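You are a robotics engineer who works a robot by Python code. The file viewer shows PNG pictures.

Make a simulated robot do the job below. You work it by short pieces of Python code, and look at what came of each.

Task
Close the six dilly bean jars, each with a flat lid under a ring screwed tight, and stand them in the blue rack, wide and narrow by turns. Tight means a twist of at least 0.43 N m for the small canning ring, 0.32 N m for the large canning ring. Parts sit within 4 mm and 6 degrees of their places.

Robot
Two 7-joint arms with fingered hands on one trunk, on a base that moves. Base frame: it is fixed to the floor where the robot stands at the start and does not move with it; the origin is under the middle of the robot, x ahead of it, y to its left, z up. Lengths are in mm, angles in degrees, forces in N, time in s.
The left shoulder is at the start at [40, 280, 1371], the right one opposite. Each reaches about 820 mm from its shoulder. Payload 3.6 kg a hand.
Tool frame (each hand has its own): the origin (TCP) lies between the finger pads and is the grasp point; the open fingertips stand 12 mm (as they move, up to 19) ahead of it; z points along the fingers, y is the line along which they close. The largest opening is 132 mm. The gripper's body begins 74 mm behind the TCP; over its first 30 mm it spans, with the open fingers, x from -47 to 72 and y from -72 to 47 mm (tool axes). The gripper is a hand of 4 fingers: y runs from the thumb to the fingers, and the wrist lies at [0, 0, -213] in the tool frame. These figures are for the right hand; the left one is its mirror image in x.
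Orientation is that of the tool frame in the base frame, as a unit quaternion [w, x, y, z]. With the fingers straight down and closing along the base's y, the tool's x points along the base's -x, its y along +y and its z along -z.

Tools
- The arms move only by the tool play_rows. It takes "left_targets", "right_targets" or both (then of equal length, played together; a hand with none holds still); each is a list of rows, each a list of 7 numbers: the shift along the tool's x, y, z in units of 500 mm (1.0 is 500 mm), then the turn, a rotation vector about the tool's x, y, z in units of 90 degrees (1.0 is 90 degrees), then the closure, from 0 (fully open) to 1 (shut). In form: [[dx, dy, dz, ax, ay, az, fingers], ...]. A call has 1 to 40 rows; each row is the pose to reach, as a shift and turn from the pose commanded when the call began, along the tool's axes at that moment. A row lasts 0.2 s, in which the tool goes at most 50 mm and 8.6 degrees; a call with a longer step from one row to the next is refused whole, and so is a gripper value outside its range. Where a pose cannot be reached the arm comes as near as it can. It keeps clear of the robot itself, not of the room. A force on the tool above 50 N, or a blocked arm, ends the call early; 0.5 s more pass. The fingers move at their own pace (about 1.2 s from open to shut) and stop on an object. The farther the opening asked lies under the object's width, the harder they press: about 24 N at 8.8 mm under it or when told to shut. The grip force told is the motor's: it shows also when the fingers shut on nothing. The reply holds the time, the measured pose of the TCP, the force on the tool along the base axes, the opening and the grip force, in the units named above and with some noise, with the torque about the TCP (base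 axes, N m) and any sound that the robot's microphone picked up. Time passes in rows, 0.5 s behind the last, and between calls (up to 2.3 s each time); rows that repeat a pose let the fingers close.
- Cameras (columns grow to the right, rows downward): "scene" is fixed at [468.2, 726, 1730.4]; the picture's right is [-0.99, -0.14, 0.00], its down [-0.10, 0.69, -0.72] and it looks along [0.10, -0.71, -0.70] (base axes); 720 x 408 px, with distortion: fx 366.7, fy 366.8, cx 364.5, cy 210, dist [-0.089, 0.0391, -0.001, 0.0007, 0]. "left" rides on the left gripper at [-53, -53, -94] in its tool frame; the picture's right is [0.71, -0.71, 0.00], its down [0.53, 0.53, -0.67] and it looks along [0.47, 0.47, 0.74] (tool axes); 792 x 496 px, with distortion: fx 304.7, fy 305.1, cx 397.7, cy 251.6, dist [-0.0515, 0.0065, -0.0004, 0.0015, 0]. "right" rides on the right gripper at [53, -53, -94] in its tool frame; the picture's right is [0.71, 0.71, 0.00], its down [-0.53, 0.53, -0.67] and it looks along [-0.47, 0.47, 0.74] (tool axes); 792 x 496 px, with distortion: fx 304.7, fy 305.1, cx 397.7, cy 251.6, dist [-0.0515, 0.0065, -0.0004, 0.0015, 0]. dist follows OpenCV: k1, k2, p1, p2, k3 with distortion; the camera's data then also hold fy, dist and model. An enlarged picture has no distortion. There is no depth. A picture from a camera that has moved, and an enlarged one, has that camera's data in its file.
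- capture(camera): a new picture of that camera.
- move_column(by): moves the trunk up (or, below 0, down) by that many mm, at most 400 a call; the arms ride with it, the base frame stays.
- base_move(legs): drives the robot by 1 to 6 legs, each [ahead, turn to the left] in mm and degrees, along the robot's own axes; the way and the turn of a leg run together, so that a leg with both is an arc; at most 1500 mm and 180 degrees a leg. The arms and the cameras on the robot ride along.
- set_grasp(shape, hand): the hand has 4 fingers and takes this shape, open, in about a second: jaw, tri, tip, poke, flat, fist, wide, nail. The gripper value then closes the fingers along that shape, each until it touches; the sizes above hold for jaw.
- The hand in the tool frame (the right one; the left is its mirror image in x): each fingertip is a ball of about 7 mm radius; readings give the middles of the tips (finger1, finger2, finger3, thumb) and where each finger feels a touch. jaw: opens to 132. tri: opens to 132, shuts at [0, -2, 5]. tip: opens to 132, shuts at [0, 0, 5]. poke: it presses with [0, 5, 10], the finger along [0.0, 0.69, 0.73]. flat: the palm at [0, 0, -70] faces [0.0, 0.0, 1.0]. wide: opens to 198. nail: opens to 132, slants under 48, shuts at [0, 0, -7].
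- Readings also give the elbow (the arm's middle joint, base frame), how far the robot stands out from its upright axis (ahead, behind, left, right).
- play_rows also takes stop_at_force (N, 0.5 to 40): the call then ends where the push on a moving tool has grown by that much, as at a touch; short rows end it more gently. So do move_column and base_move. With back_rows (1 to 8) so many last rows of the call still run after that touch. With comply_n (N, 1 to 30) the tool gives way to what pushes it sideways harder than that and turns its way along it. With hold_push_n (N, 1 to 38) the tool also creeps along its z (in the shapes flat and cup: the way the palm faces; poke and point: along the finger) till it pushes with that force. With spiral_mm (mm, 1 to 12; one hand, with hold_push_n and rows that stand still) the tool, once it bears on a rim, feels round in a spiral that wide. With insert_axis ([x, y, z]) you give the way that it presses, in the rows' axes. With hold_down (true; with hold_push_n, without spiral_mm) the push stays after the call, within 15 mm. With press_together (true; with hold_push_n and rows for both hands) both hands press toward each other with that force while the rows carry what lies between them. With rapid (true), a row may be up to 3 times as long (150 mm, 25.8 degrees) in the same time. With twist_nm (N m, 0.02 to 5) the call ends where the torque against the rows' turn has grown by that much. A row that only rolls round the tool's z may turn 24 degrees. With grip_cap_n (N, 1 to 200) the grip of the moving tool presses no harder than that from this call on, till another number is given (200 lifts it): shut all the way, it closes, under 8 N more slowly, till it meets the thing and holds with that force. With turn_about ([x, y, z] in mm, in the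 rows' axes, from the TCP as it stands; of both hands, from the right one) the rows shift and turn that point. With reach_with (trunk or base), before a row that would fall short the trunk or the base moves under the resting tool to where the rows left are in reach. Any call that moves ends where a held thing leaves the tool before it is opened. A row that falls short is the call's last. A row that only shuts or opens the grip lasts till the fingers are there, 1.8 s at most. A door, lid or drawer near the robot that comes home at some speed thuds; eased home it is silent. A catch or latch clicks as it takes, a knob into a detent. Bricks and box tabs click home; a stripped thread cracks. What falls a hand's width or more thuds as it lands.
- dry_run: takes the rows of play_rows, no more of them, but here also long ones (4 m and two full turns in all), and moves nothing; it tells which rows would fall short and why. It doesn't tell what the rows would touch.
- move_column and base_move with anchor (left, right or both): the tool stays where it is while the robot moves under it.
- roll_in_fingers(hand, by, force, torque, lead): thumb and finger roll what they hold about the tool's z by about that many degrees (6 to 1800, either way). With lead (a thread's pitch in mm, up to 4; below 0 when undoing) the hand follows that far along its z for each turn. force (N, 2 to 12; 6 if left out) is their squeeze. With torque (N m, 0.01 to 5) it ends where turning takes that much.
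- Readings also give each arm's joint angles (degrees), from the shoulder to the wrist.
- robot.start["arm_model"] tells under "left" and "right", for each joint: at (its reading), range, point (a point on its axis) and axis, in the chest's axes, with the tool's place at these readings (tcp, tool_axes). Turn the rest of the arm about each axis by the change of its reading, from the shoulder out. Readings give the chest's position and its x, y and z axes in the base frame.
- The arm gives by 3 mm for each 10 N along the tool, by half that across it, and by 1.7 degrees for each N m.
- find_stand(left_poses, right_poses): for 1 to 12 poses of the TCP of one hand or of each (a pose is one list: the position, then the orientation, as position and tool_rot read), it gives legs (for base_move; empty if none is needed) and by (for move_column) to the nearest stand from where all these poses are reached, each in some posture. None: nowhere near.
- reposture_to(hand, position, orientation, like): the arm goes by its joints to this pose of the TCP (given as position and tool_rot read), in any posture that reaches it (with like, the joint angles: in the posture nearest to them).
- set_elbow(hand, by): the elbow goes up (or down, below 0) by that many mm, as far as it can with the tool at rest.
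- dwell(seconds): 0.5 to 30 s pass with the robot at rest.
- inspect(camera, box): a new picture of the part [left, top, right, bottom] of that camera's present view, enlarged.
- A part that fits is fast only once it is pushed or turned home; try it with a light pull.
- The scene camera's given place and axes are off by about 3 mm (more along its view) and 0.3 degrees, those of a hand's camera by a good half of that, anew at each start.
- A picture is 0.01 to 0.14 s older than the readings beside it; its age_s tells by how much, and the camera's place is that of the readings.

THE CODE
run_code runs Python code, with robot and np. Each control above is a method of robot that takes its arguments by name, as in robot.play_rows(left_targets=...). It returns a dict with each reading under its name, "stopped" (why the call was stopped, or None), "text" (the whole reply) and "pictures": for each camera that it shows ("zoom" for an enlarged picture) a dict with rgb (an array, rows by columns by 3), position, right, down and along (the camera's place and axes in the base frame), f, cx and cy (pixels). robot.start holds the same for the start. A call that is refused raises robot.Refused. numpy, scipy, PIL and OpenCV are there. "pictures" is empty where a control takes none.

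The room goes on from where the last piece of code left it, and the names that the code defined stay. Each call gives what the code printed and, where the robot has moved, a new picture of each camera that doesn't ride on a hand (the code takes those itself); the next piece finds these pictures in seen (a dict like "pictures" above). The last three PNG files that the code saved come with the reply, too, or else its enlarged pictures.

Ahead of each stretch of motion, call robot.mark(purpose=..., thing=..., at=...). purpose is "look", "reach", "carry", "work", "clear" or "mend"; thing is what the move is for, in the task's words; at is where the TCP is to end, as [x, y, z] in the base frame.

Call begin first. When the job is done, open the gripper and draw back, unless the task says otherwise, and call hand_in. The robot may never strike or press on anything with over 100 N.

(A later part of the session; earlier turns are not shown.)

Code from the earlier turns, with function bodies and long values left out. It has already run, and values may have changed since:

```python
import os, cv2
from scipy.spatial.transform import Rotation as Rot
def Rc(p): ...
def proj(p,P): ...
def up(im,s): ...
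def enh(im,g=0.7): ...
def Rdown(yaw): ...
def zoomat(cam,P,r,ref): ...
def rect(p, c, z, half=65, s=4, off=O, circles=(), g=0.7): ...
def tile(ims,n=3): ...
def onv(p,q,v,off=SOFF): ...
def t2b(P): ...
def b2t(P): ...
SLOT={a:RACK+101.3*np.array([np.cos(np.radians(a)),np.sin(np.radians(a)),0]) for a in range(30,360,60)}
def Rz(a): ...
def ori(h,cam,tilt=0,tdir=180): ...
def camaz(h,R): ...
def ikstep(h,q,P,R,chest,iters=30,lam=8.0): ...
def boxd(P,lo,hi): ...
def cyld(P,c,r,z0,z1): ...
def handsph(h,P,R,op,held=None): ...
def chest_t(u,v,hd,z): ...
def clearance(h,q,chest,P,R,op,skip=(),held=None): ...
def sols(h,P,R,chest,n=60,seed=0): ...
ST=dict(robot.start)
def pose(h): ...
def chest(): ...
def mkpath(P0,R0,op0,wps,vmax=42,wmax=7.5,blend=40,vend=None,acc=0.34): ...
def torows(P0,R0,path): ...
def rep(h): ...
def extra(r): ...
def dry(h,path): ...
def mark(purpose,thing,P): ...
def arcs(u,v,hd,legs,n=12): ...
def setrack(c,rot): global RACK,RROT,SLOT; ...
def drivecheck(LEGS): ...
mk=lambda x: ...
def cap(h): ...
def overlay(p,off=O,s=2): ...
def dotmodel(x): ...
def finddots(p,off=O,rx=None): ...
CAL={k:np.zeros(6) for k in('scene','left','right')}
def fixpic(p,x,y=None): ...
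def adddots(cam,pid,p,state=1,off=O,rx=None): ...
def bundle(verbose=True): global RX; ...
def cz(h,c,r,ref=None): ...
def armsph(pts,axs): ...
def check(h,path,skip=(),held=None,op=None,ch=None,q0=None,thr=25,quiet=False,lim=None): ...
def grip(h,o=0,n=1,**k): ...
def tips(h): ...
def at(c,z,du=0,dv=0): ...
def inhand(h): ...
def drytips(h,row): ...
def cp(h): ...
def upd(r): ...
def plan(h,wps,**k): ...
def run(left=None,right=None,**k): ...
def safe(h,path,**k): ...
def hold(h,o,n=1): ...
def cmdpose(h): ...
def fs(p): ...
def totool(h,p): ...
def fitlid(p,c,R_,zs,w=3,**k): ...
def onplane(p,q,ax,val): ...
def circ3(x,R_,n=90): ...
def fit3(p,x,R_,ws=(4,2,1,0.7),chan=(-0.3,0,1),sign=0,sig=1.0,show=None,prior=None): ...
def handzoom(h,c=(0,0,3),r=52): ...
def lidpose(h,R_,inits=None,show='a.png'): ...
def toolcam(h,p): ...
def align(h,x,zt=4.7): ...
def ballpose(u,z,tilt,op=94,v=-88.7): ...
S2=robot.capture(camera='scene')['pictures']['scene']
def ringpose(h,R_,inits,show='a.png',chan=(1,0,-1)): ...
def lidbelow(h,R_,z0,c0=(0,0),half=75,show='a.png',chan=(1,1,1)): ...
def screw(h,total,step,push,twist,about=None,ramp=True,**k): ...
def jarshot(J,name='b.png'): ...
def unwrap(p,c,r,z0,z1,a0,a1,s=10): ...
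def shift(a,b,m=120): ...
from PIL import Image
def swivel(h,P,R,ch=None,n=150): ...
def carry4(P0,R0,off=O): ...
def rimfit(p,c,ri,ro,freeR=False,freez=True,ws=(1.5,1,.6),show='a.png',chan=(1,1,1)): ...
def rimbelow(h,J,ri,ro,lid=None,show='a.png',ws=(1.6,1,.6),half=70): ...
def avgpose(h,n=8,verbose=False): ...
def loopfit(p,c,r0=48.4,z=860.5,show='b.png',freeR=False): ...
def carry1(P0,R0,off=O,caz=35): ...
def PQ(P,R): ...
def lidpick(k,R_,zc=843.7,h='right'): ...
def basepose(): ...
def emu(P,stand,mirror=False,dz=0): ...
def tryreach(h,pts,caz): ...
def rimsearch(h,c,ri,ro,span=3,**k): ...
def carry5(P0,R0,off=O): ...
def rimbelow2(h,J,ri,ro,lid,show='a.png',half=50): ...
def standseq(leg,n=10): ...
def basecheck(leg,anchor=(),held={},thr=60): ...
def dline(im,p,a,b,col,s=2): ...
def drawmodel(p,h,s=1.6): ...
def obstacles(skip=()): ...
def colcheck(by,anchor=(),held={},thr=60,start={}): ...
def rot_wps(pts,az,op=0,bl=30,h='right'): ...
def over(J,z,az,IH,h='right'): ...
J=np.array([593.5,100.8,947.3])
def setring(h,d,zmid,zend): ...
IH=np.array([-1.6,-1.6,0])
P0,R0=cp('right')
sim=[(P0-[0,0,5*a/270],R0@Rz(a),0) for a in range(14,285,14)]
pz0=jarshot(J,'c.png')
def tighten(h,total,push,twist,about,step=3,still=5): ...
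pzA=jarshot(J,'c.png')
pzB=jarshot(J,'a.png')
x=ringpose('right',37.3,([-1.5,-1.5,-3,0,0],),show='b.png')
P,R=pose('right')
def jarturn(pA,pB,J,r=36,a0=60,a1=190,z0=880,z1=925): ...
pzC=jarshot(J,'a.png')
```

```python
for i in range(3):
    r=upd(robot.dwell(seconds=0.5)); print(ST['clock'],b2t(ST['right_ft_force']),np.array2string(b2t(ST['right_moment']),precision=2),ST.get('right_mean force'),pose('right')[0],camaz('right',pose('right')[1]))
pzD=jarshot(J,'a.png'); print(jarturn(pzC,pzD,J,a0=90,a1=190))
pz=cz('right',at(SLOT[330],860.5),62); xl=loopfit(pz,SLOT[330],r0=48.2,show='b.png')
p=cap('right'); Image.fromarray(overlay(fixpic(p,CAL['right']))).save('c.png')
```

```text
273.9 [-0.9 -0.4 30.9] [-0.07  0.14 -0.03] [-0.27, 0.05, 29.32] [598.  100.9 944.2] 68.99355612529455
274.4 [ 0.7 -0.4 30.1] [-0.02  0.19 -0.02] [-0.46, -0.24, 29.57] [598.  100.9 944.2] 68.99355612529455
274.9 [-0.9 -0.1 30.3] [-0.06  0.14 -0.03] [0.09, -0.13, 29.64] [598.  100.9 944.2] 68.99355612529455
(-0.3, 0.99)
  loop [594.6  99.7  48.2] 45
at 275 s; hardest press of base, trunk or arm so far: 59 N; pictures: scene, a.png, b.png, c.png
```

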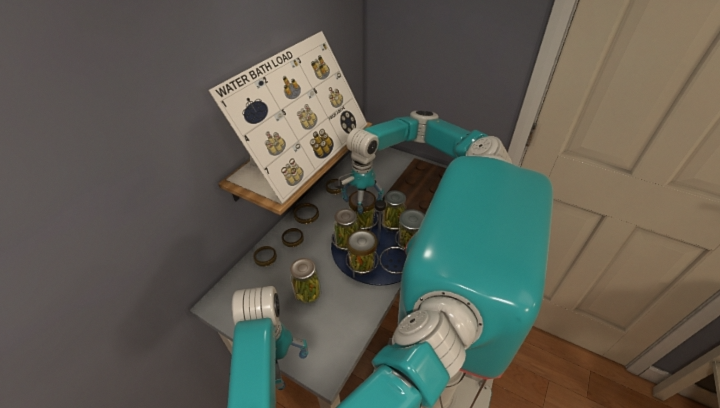

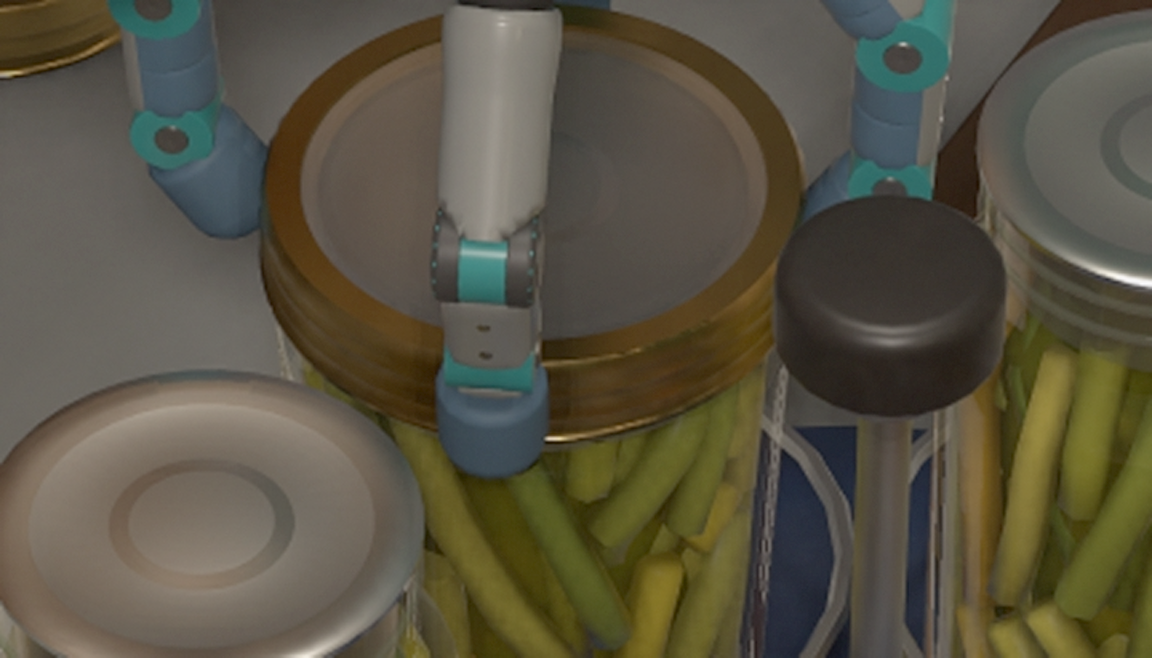

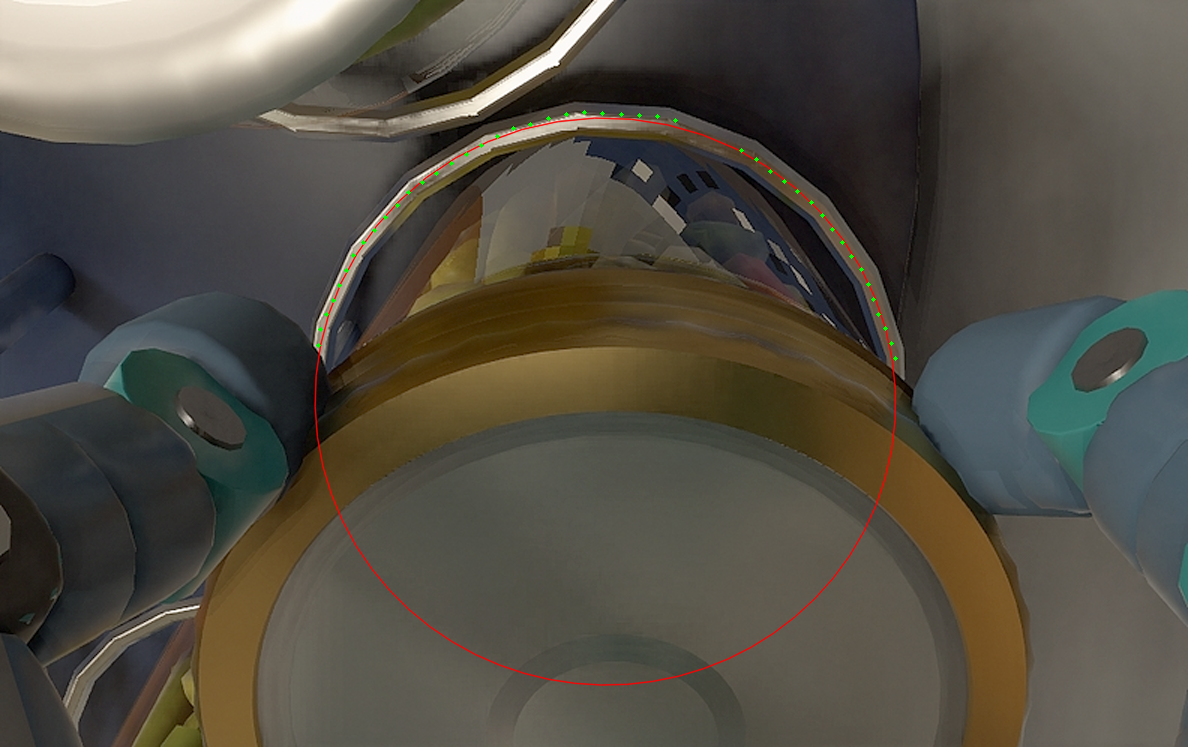

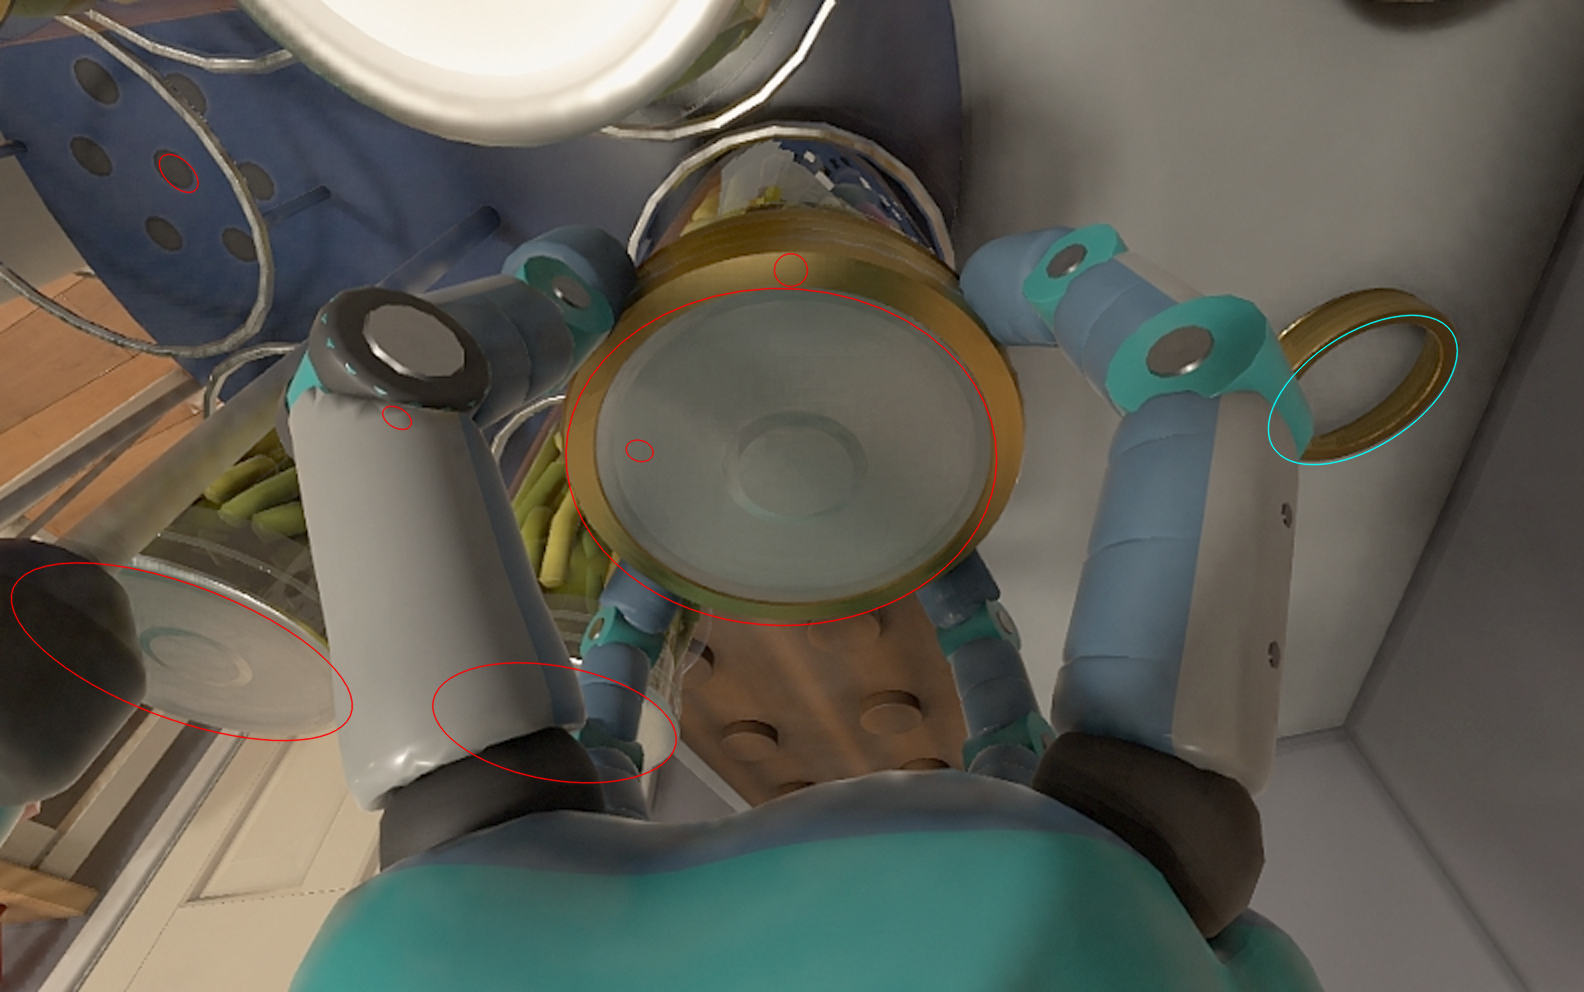

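```python
def brisk(h,a,push,twist,about,J,ref=None,**k):
    c0=camaz(h,pose(h)[1]); pA=jarshot(J,'c.png')
    r=upd(robot.play_rows(**{h+'_targets':[[0,0,0,0,0,float(x)/90,1] for x in a]},turn_about=[float(v) for v in about],hold_push_n=push,hold_down=True,**({'twist_nm':twist} if twist else {})))
    rep(h); extra(r); tips(h); t=(c0-camaz(h,pose(h)[1])+180)%360-180; pB=jarshot(J,'a.png'); jt=jarturn(pA,pB,J,**k)
    print('  hand turned %.1f, jar'%t,jt,'=> ring on jar %.1f'%(t+jt[0]),'cmd',cp(h)[0]); return r
r=brisk('right',[0,5,12,16.5,18.5,19],34,0.6,IH,np.array([595.5,101.5,947]),a0=80,a1=200)
```

```text
right t=276.6 P [598.4 100.1 943.9] cam 50.6 z-lean [0.7 0.4] F [-1.1 -1.3 34.4] M [-0.03  0.16  0.13] w 79.9 g 23.6 q [  59.   53.  -46.  122.   82. -105.  165.] E [ 521. -172. 1084.] | stop: None
  extra: {'right_still pressing with': 34, 'right_touch': [[42.4, 0.2, 5.4], [-0.2, 42.4, 5.1], [-44.8, -0.6, 5.0], [0.5, -45.4, 5.5]]}
  tips [[45.9, -0.3, 4.9], [0.4, 45.7, 4.9], [-47.8, -0.3, 4.5], [-0.6, -49.0, 5.0]] centre [-0.9 -1.6] R-7 40.1 world [597.3 101.7 943.9]
  hand turned 18.4, jar (-14.7, 0.47) => ring on jar 3.7 cmd [596.6  99.3 928. ]
at 277 s; hardest press of base, trunk or arm so far: 59 N; pictures: scene, c.png, a.png
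```

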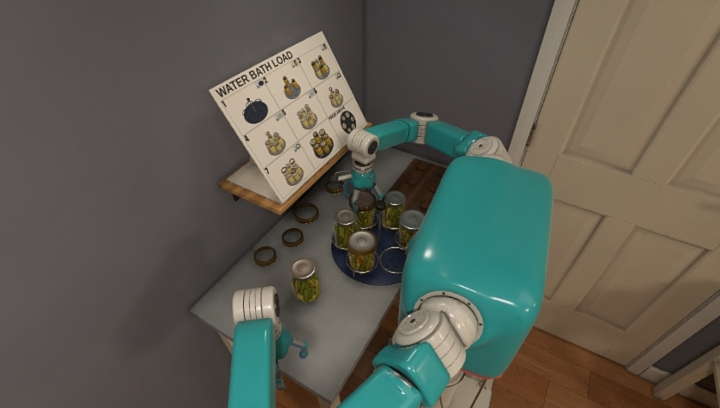

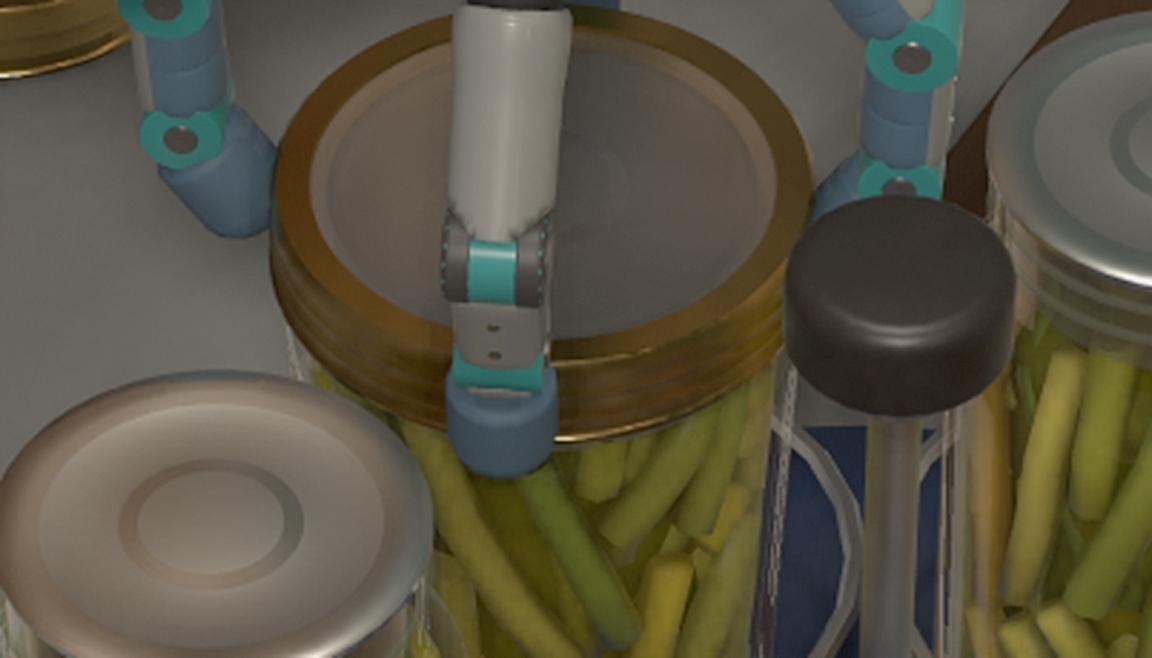

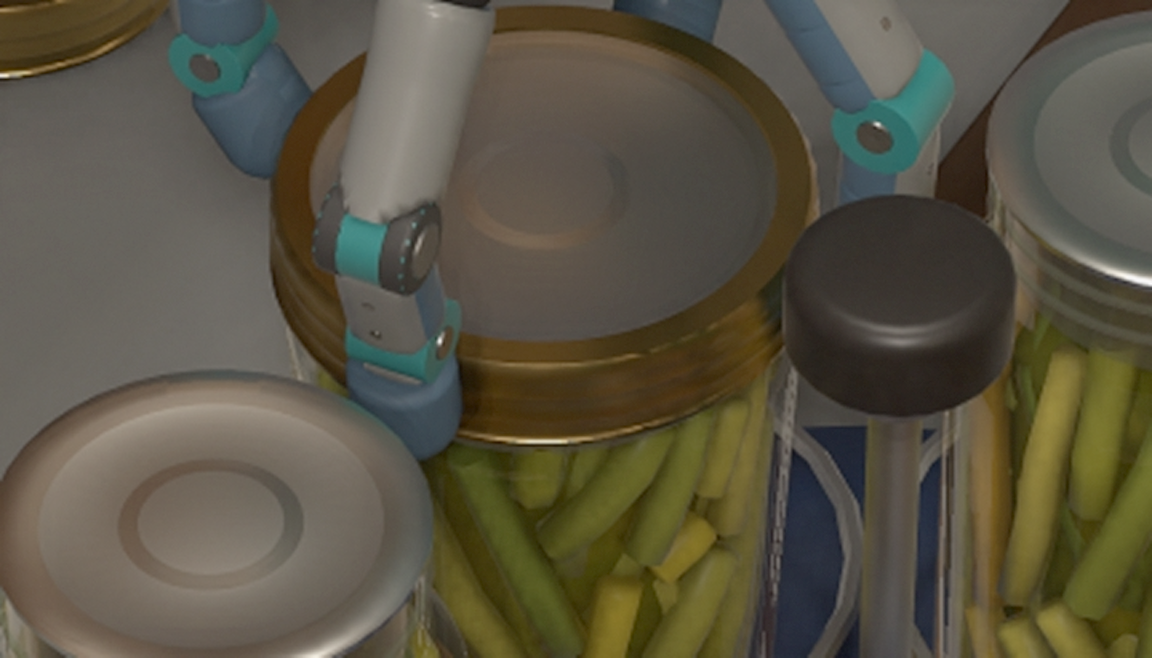

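```python
pzN=cz('right',at(SLOT[330],860.5),62)
def toolview(pz,h,ref):
    """re-express a zoomed picture in tool axes; ref = the full picture of the same moment"""
    Rr=Rc(ref); tc=toolcam(h,dict(ref)); Rt=Rc(tc); M=Rt@np.linalg.inv(Rc(fixpic(ref,CAL[h]))); d=dict(pz); d['position']=tc['position']
    for k in ('right','down','along'): d[k]=M@np.array(pz[k])
    return d
def unw_tool(p,c,r,z0,z1,a0,a1,s=12):
    A,Z=np.meshgrid(np.radians(np.arange(a0,a1,1/s)),np.arange(z0,z1,0.25))
    P=np.stack([c[0]+r*np.cos(A),c[1]+r*np.sin(A),Z],-1).reshape(-1,3); q=proj(p,P).astype(np.float32)
    return cv2.remap(p['rgb'],q[:,0].reshape(A.shape),q[:,1].reshape(A.shape),cv2.INTER_CUBIC)
tA=toolview(pz,'right',p); tB=toolview(pzN,'right',cap('right'))
A=unw_tool(tA,IH,34,20,110,-95,5); B=unw_tool(tB,IH,34,20,110,-95,5)
Image.fromarray(enh(np.vstack([A,B]))).save('a.png')
Image.fromarray(enh(np.vstack([up(pz['rgb'],1.5)[60:420],up(pzN['rgb'],1.5)[60:420]]))).save('b.png')
xl=loopfit(pzN,SLOT[330],r0=48.2,show='c.png')
```

```text
loop [593.5 100.1  48.2] 47
at 277 s; hardest press of base, trunk or arm so far: 59 N; pictures: a.png, b.png, c.png
```

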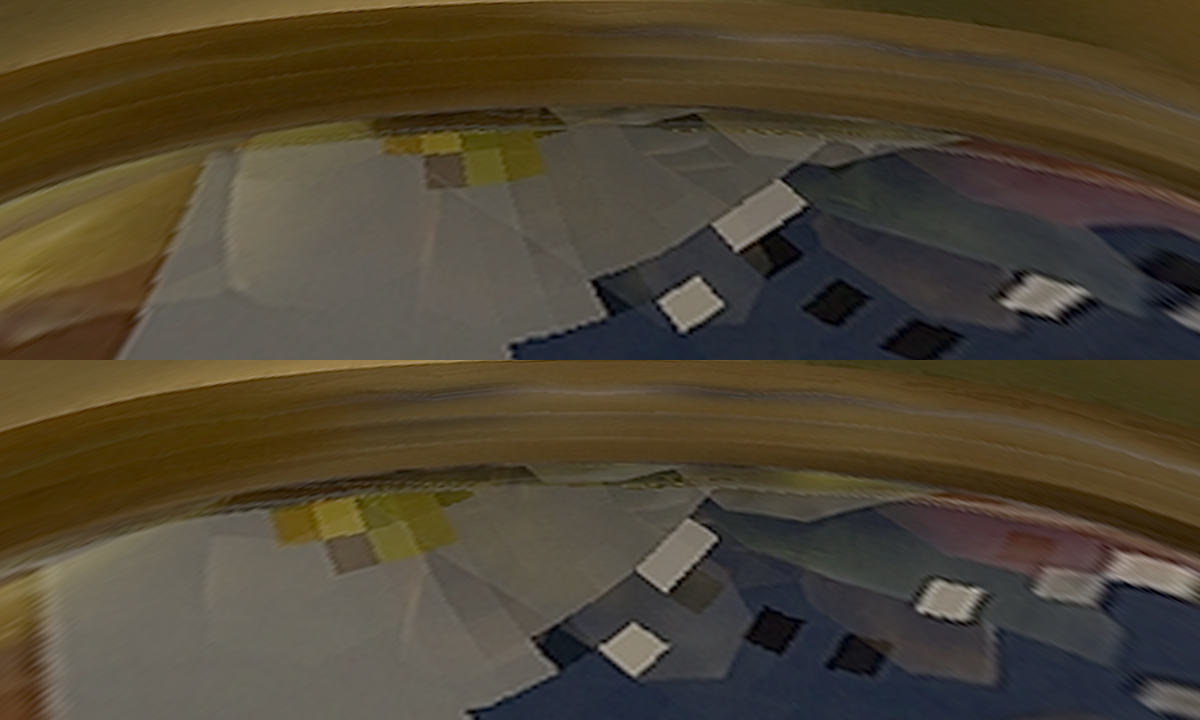

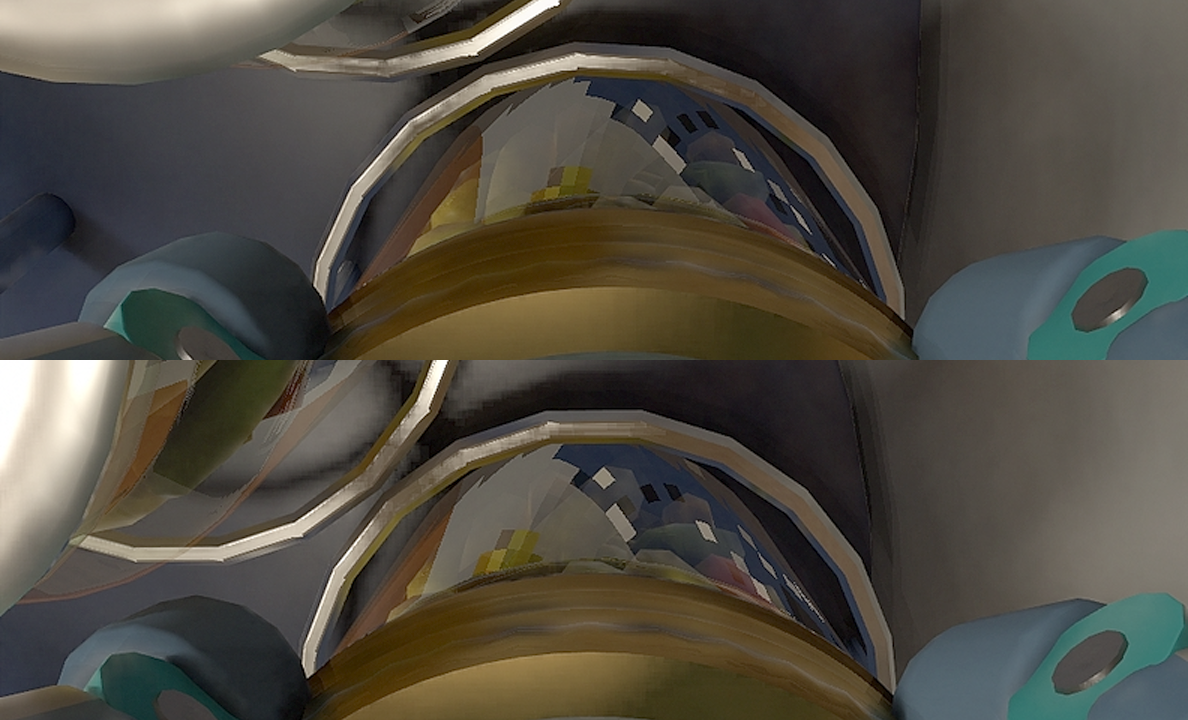

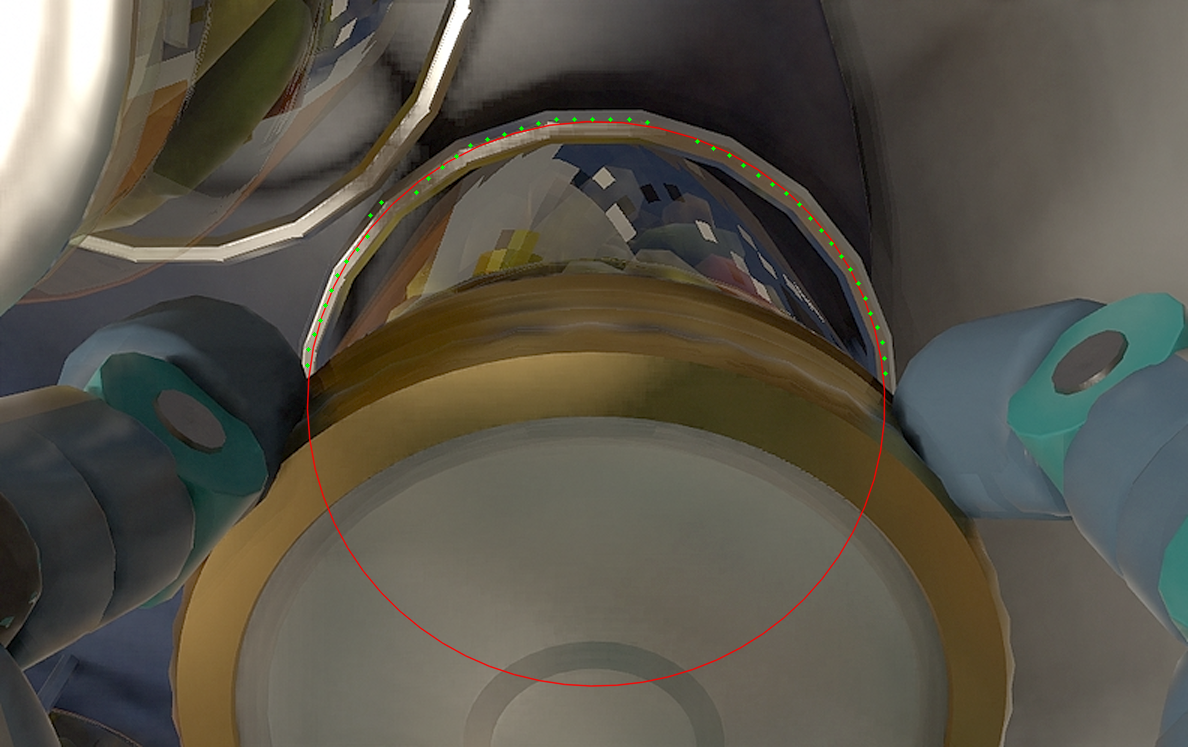

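```python
S=np.array([594.3,99.3,0]); P0,R0=cp('right'); IH=np.array([-1.5,-1.6,0])
mark('mend','wide dilly bean jar',at(S,944))
az0=camaz('right',R0); C0=P0+R0@IH
rows=[(at(P0,936),R0,0),(at(P0,944),R0,0),(at(P0,950),R0,0)]
for t in (0.1,0.25,0.4,0.55,0.7,0.85,0.95,1.0):
    R=ori('right',az0+45*t); rows.append((at(C0+(S-C0)*t,951)-R@IH,R,0))
r=run(right=rows)
x=ringpose('right',37.3,([-1.5,-1.5,-3,0,0],),show='b.png'); P,R=pose('right'); print('ring top',P+R@x[:3])
pz=cz('right',at(SLOT[330],860.5),62); xl=loopfit(pz,SLOT[330],r0=48.2,show='a.png')
```

```text
right t=279.2 P [597.9 100.2 948.8] cam 95.1 z-lean [-0.3 -0. ] F [-0.  -0.2 -7.3] M [ 0.   -0.01 -0.02] w 80.3 g 23.9 q [  65.   57.  -54.  122.   86. -100.  122.] E [ 525. -174. 1118.] | stop: None
   cmd [596.9  99.2 951. ] cam 94.7
  extra: {'right_touch': [[42.1, -0.2, 4.8], [-0.3, 42.1, 4.3], [-46.0, -0.3, 6.0], [0.3, -44.7, 4.9]]}
  in hand [-1.8 -1.5 -2.4 -0.  -0.2] 119 0.06
ring top [595.7  99.8 951.2]
  loop [593.9 100.5  48.2] 53
at 279 s; hardest press of base, trunk or arm so far: 59 N; pictures: scene, b.png, a.png
```

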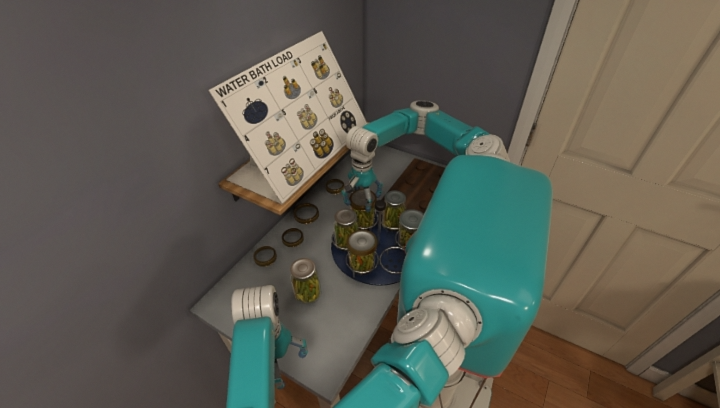

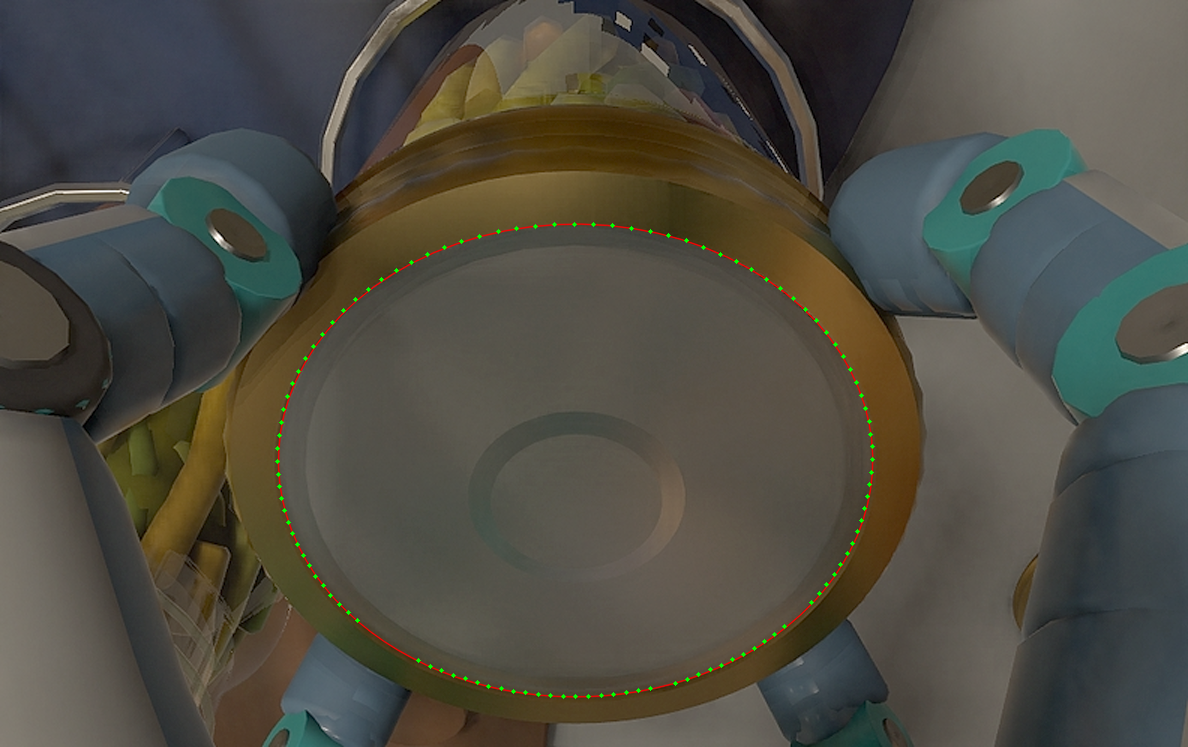

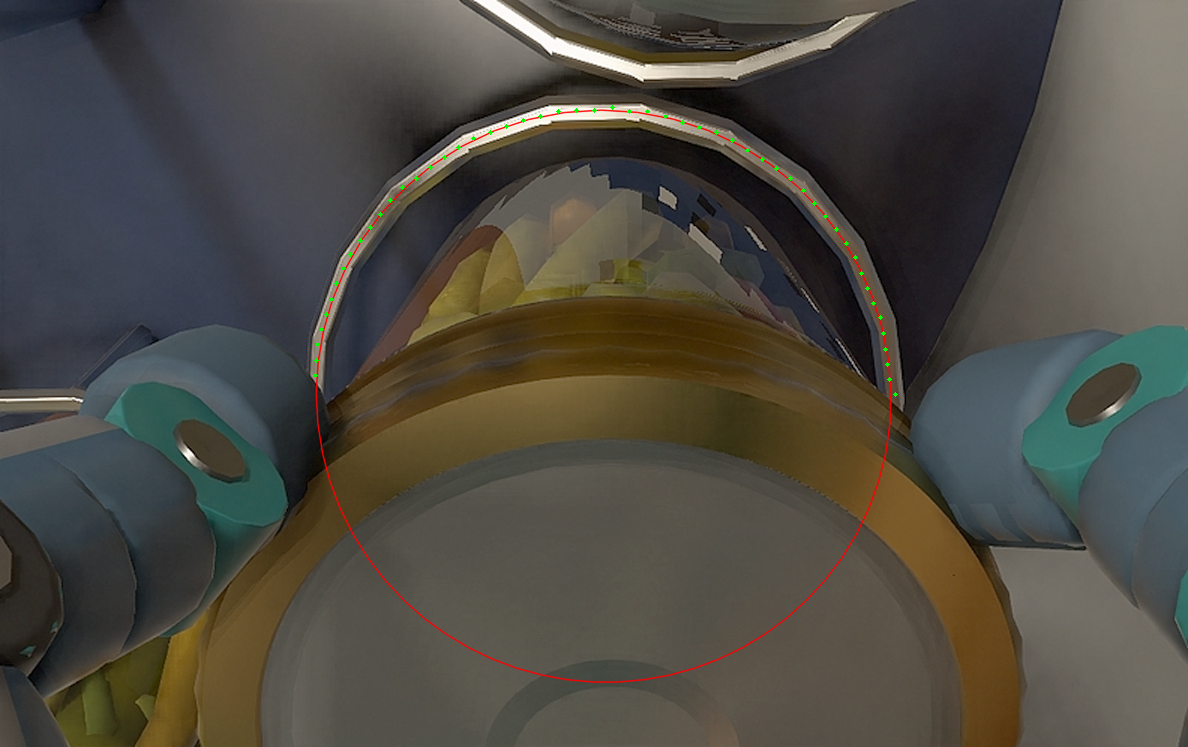

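```python
P0,R0=cp('right'); T=P0+[-1.4,0.3,0]
mark('work','large canning ring',at(S,944))
r=run(right=[(at(T,949),R0,0),(at(T,946),R0,0),(at(T,943),R0,0)])
pzA=jarshot(S,'c.png')
r=tighten('right',3,22,None,IH,step=1,still=4)
pzB=jarshot(S,'a.png'); print(jarturn(pzA,pzB,S,r=33,a0=80,a1=200))
```

```text
right t=279.9 P [595.4  99.6 944.6] cam 94.7 z-lean [-0.1 -0.1] F [ 0.9 -1.6  1.4] M [-0.01 -0.04 -0.01] w 80.2 g 24.4 q [ 64.  57. -54. 122.  86. -99. 122.] E [ 526. -178. 1118.] | stop: None
   cmd [595.3  99.6 943. ] cam 94.7
  extra: {'right_touch': [[42.6, 0.1, 5.2], [0.5, 42.8, 5.7], [-45.0, 0.1, 5.8], [0.1, -45.2, 5.2]]}
right t=281.5 P [596.2 101.5 944. ] cam 92.4 z-lean [0.2 0.4] F [ 0.5 -0.1 21.7] M [-0.06  0.1   0.09] w 80.1 g 24.1 q [ 64.  57. -54. 122.  85. -99. 124.] E [ 527. -179. 1114.] | stop: None
  extra: {'right_still pressing with': 22, 'right_touch': [[42.7, -0.5, 5.0], [-0.8, 42.1, 4.7], [-44.6, -0.3, 4.7], [-0.4, -44.8, 5.3]]}
  tips [[45.9, -0.3, 4.9], [0.4, 45.7, 4.9], [-47.8, -0.3, 4.5], [-0.6, -49.0, 5.0]] centre [-0.9 -1.6] R-7 40.1 world [594.4 102.  944. ]
  turned 2.4 cmd [595.2  99.6 933. ]
(-6.2, 0.67)
at 282 s; hardest press of base, trunk or arm so far: 59 N; pictures: scene, c.png, a.png
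```

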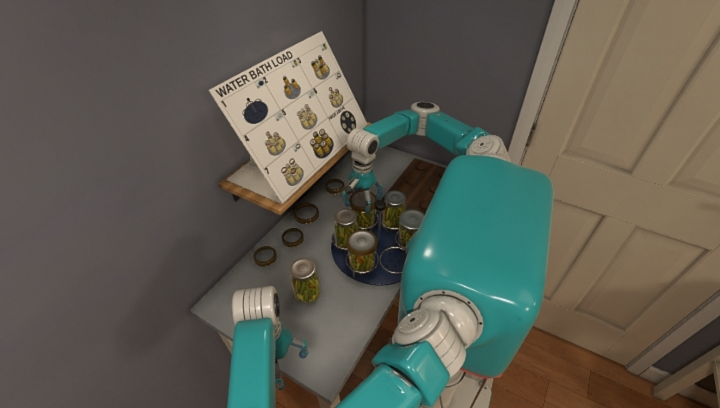

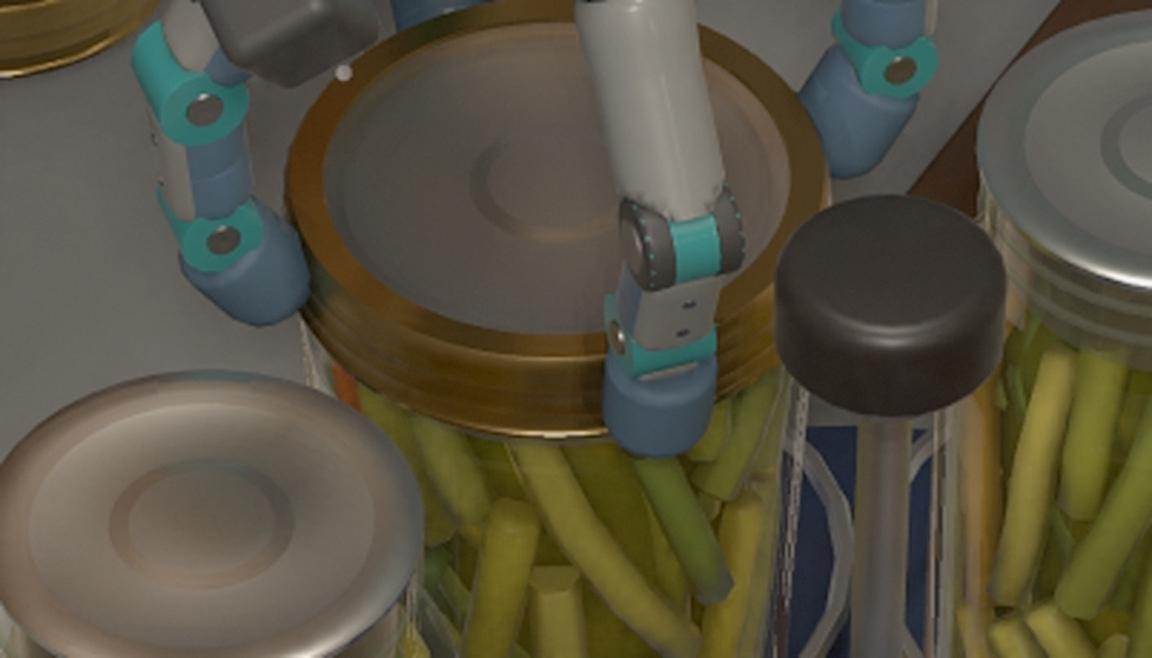

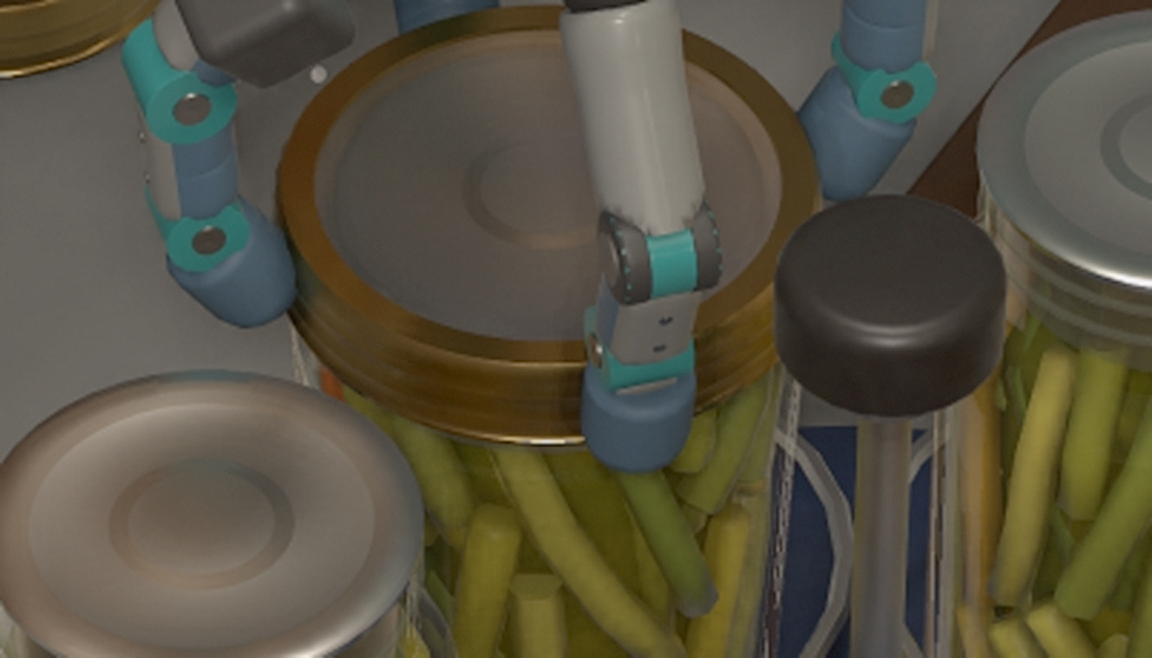

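```python
def leanturn(h,lean,a,push,about,twist=None,still=2):
    P0,R0=cp(h); w=np.array([lean[1],-lean[0],0.])  # world turn that leans tool z (down) toward +u,+v
    Rl=Rot.from_rotvec(np.radians(w)).as_matrix(); rows=[]
    for x_ in [0]*still+list(a):
        Rt=Rl@R0@Rz(x_); rows.append([0,0,0]+list(np.degrees(Rot.from_matrix(R0.T@Rt).as_rotvec())/90)+[1])
    c0=camaz(h,pose(h)[1])
    r=upd(robot.play_rows(**{h+'_targets':rows},turn_about=[float(v) for v in about],hold_push_n=push,hold_down=True,**({'twist_nm':twist} if twist else {})))
    rep(h); extra(r); print('  turned %.1f'%((c0-camaz(h,pose(h)[1])+180)%360-180),'cmd',cp(h)[0],np.degrees(cp(h)[1][:2,2])); return r
print((Rot.from_rotvec(np.radians([0.6,-1.0,0])).as_matrix()@np.array([0,0,-1.]))[:2])
r=leanturn('right',(1.0,0.6),[1,2,3],24,IH)
```

```text
[0. 0.]
right t=282.8 P [596.4 101.4 943.9] cam 89.1 z-lean [0.9 0.9] F [-0.3 -0.2 23.9] M [-0.2   0.37  0.08] w 80.1 g 24.3 q [ 64.  57. -53. 123.  84. -98. 128.] E [ 525. -180. 1111.] | stop: None
  extra: {'right_still pressing with': 24, 'right_touch': [[42.2, 0.1, 6.3], [0.2, 41.7, 4.4], [-45.2, 0.3, 4.7], [0.2, -45.0, 5.0]]}
  turned 3.3 cmd [595.2  99.4 932. ] [1.  0.6]
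at 283 s; hardest press of base, trunk or arm so far: 59 N; pictures: scene
```

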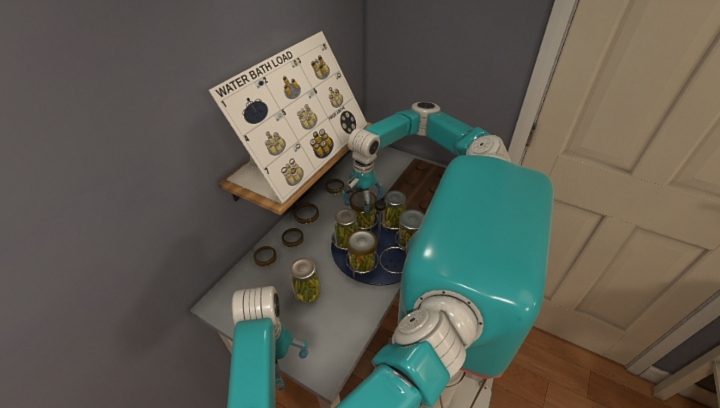

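```python
p=robot.capture(camera='scene')['pictures']['scene']
Image.fromarray(up(p['rgb'],2)).save('a.png')
pz=fs(zoomat('scene',t2b(np.array([540,200,900.])),260,S2)); Image.fromarray(enh(up(pz['rgb'],2))).save('b.png')
p=cap('left'); Image.fromarray(up(p['rgb'],1.6)).save('c.png')
rep('right'); rep('left')
```

```text
right t=282.8 P [596.4 101.4 943.9] cam 89.1 z-lean [0.9 0.9] F [-0.3 -0.2 23.9] M [-0.2   0.37  0.08] w 80.1 g 24.3 q [ 64.  57. -53. 123.  84. -98. 128.] E [ 525. -180. 1111.] | stop: None
left t=282.8 P [488.5 651.1 968.8] cam 90.1 z-lean [ 0.2 -0.2] F [-0.   0.3 -0.6] M [ 0.   -0.01 -0.01] w 90.6 g 0.0 q [ 49.  88. -41. 132. -85.  90.  96.] E [ 287.  858. 1179.] | stop: None
at 283 s; hardest press of base, trunk or arm so far: 59 N; pictures: a.png, b.png, c.png
```

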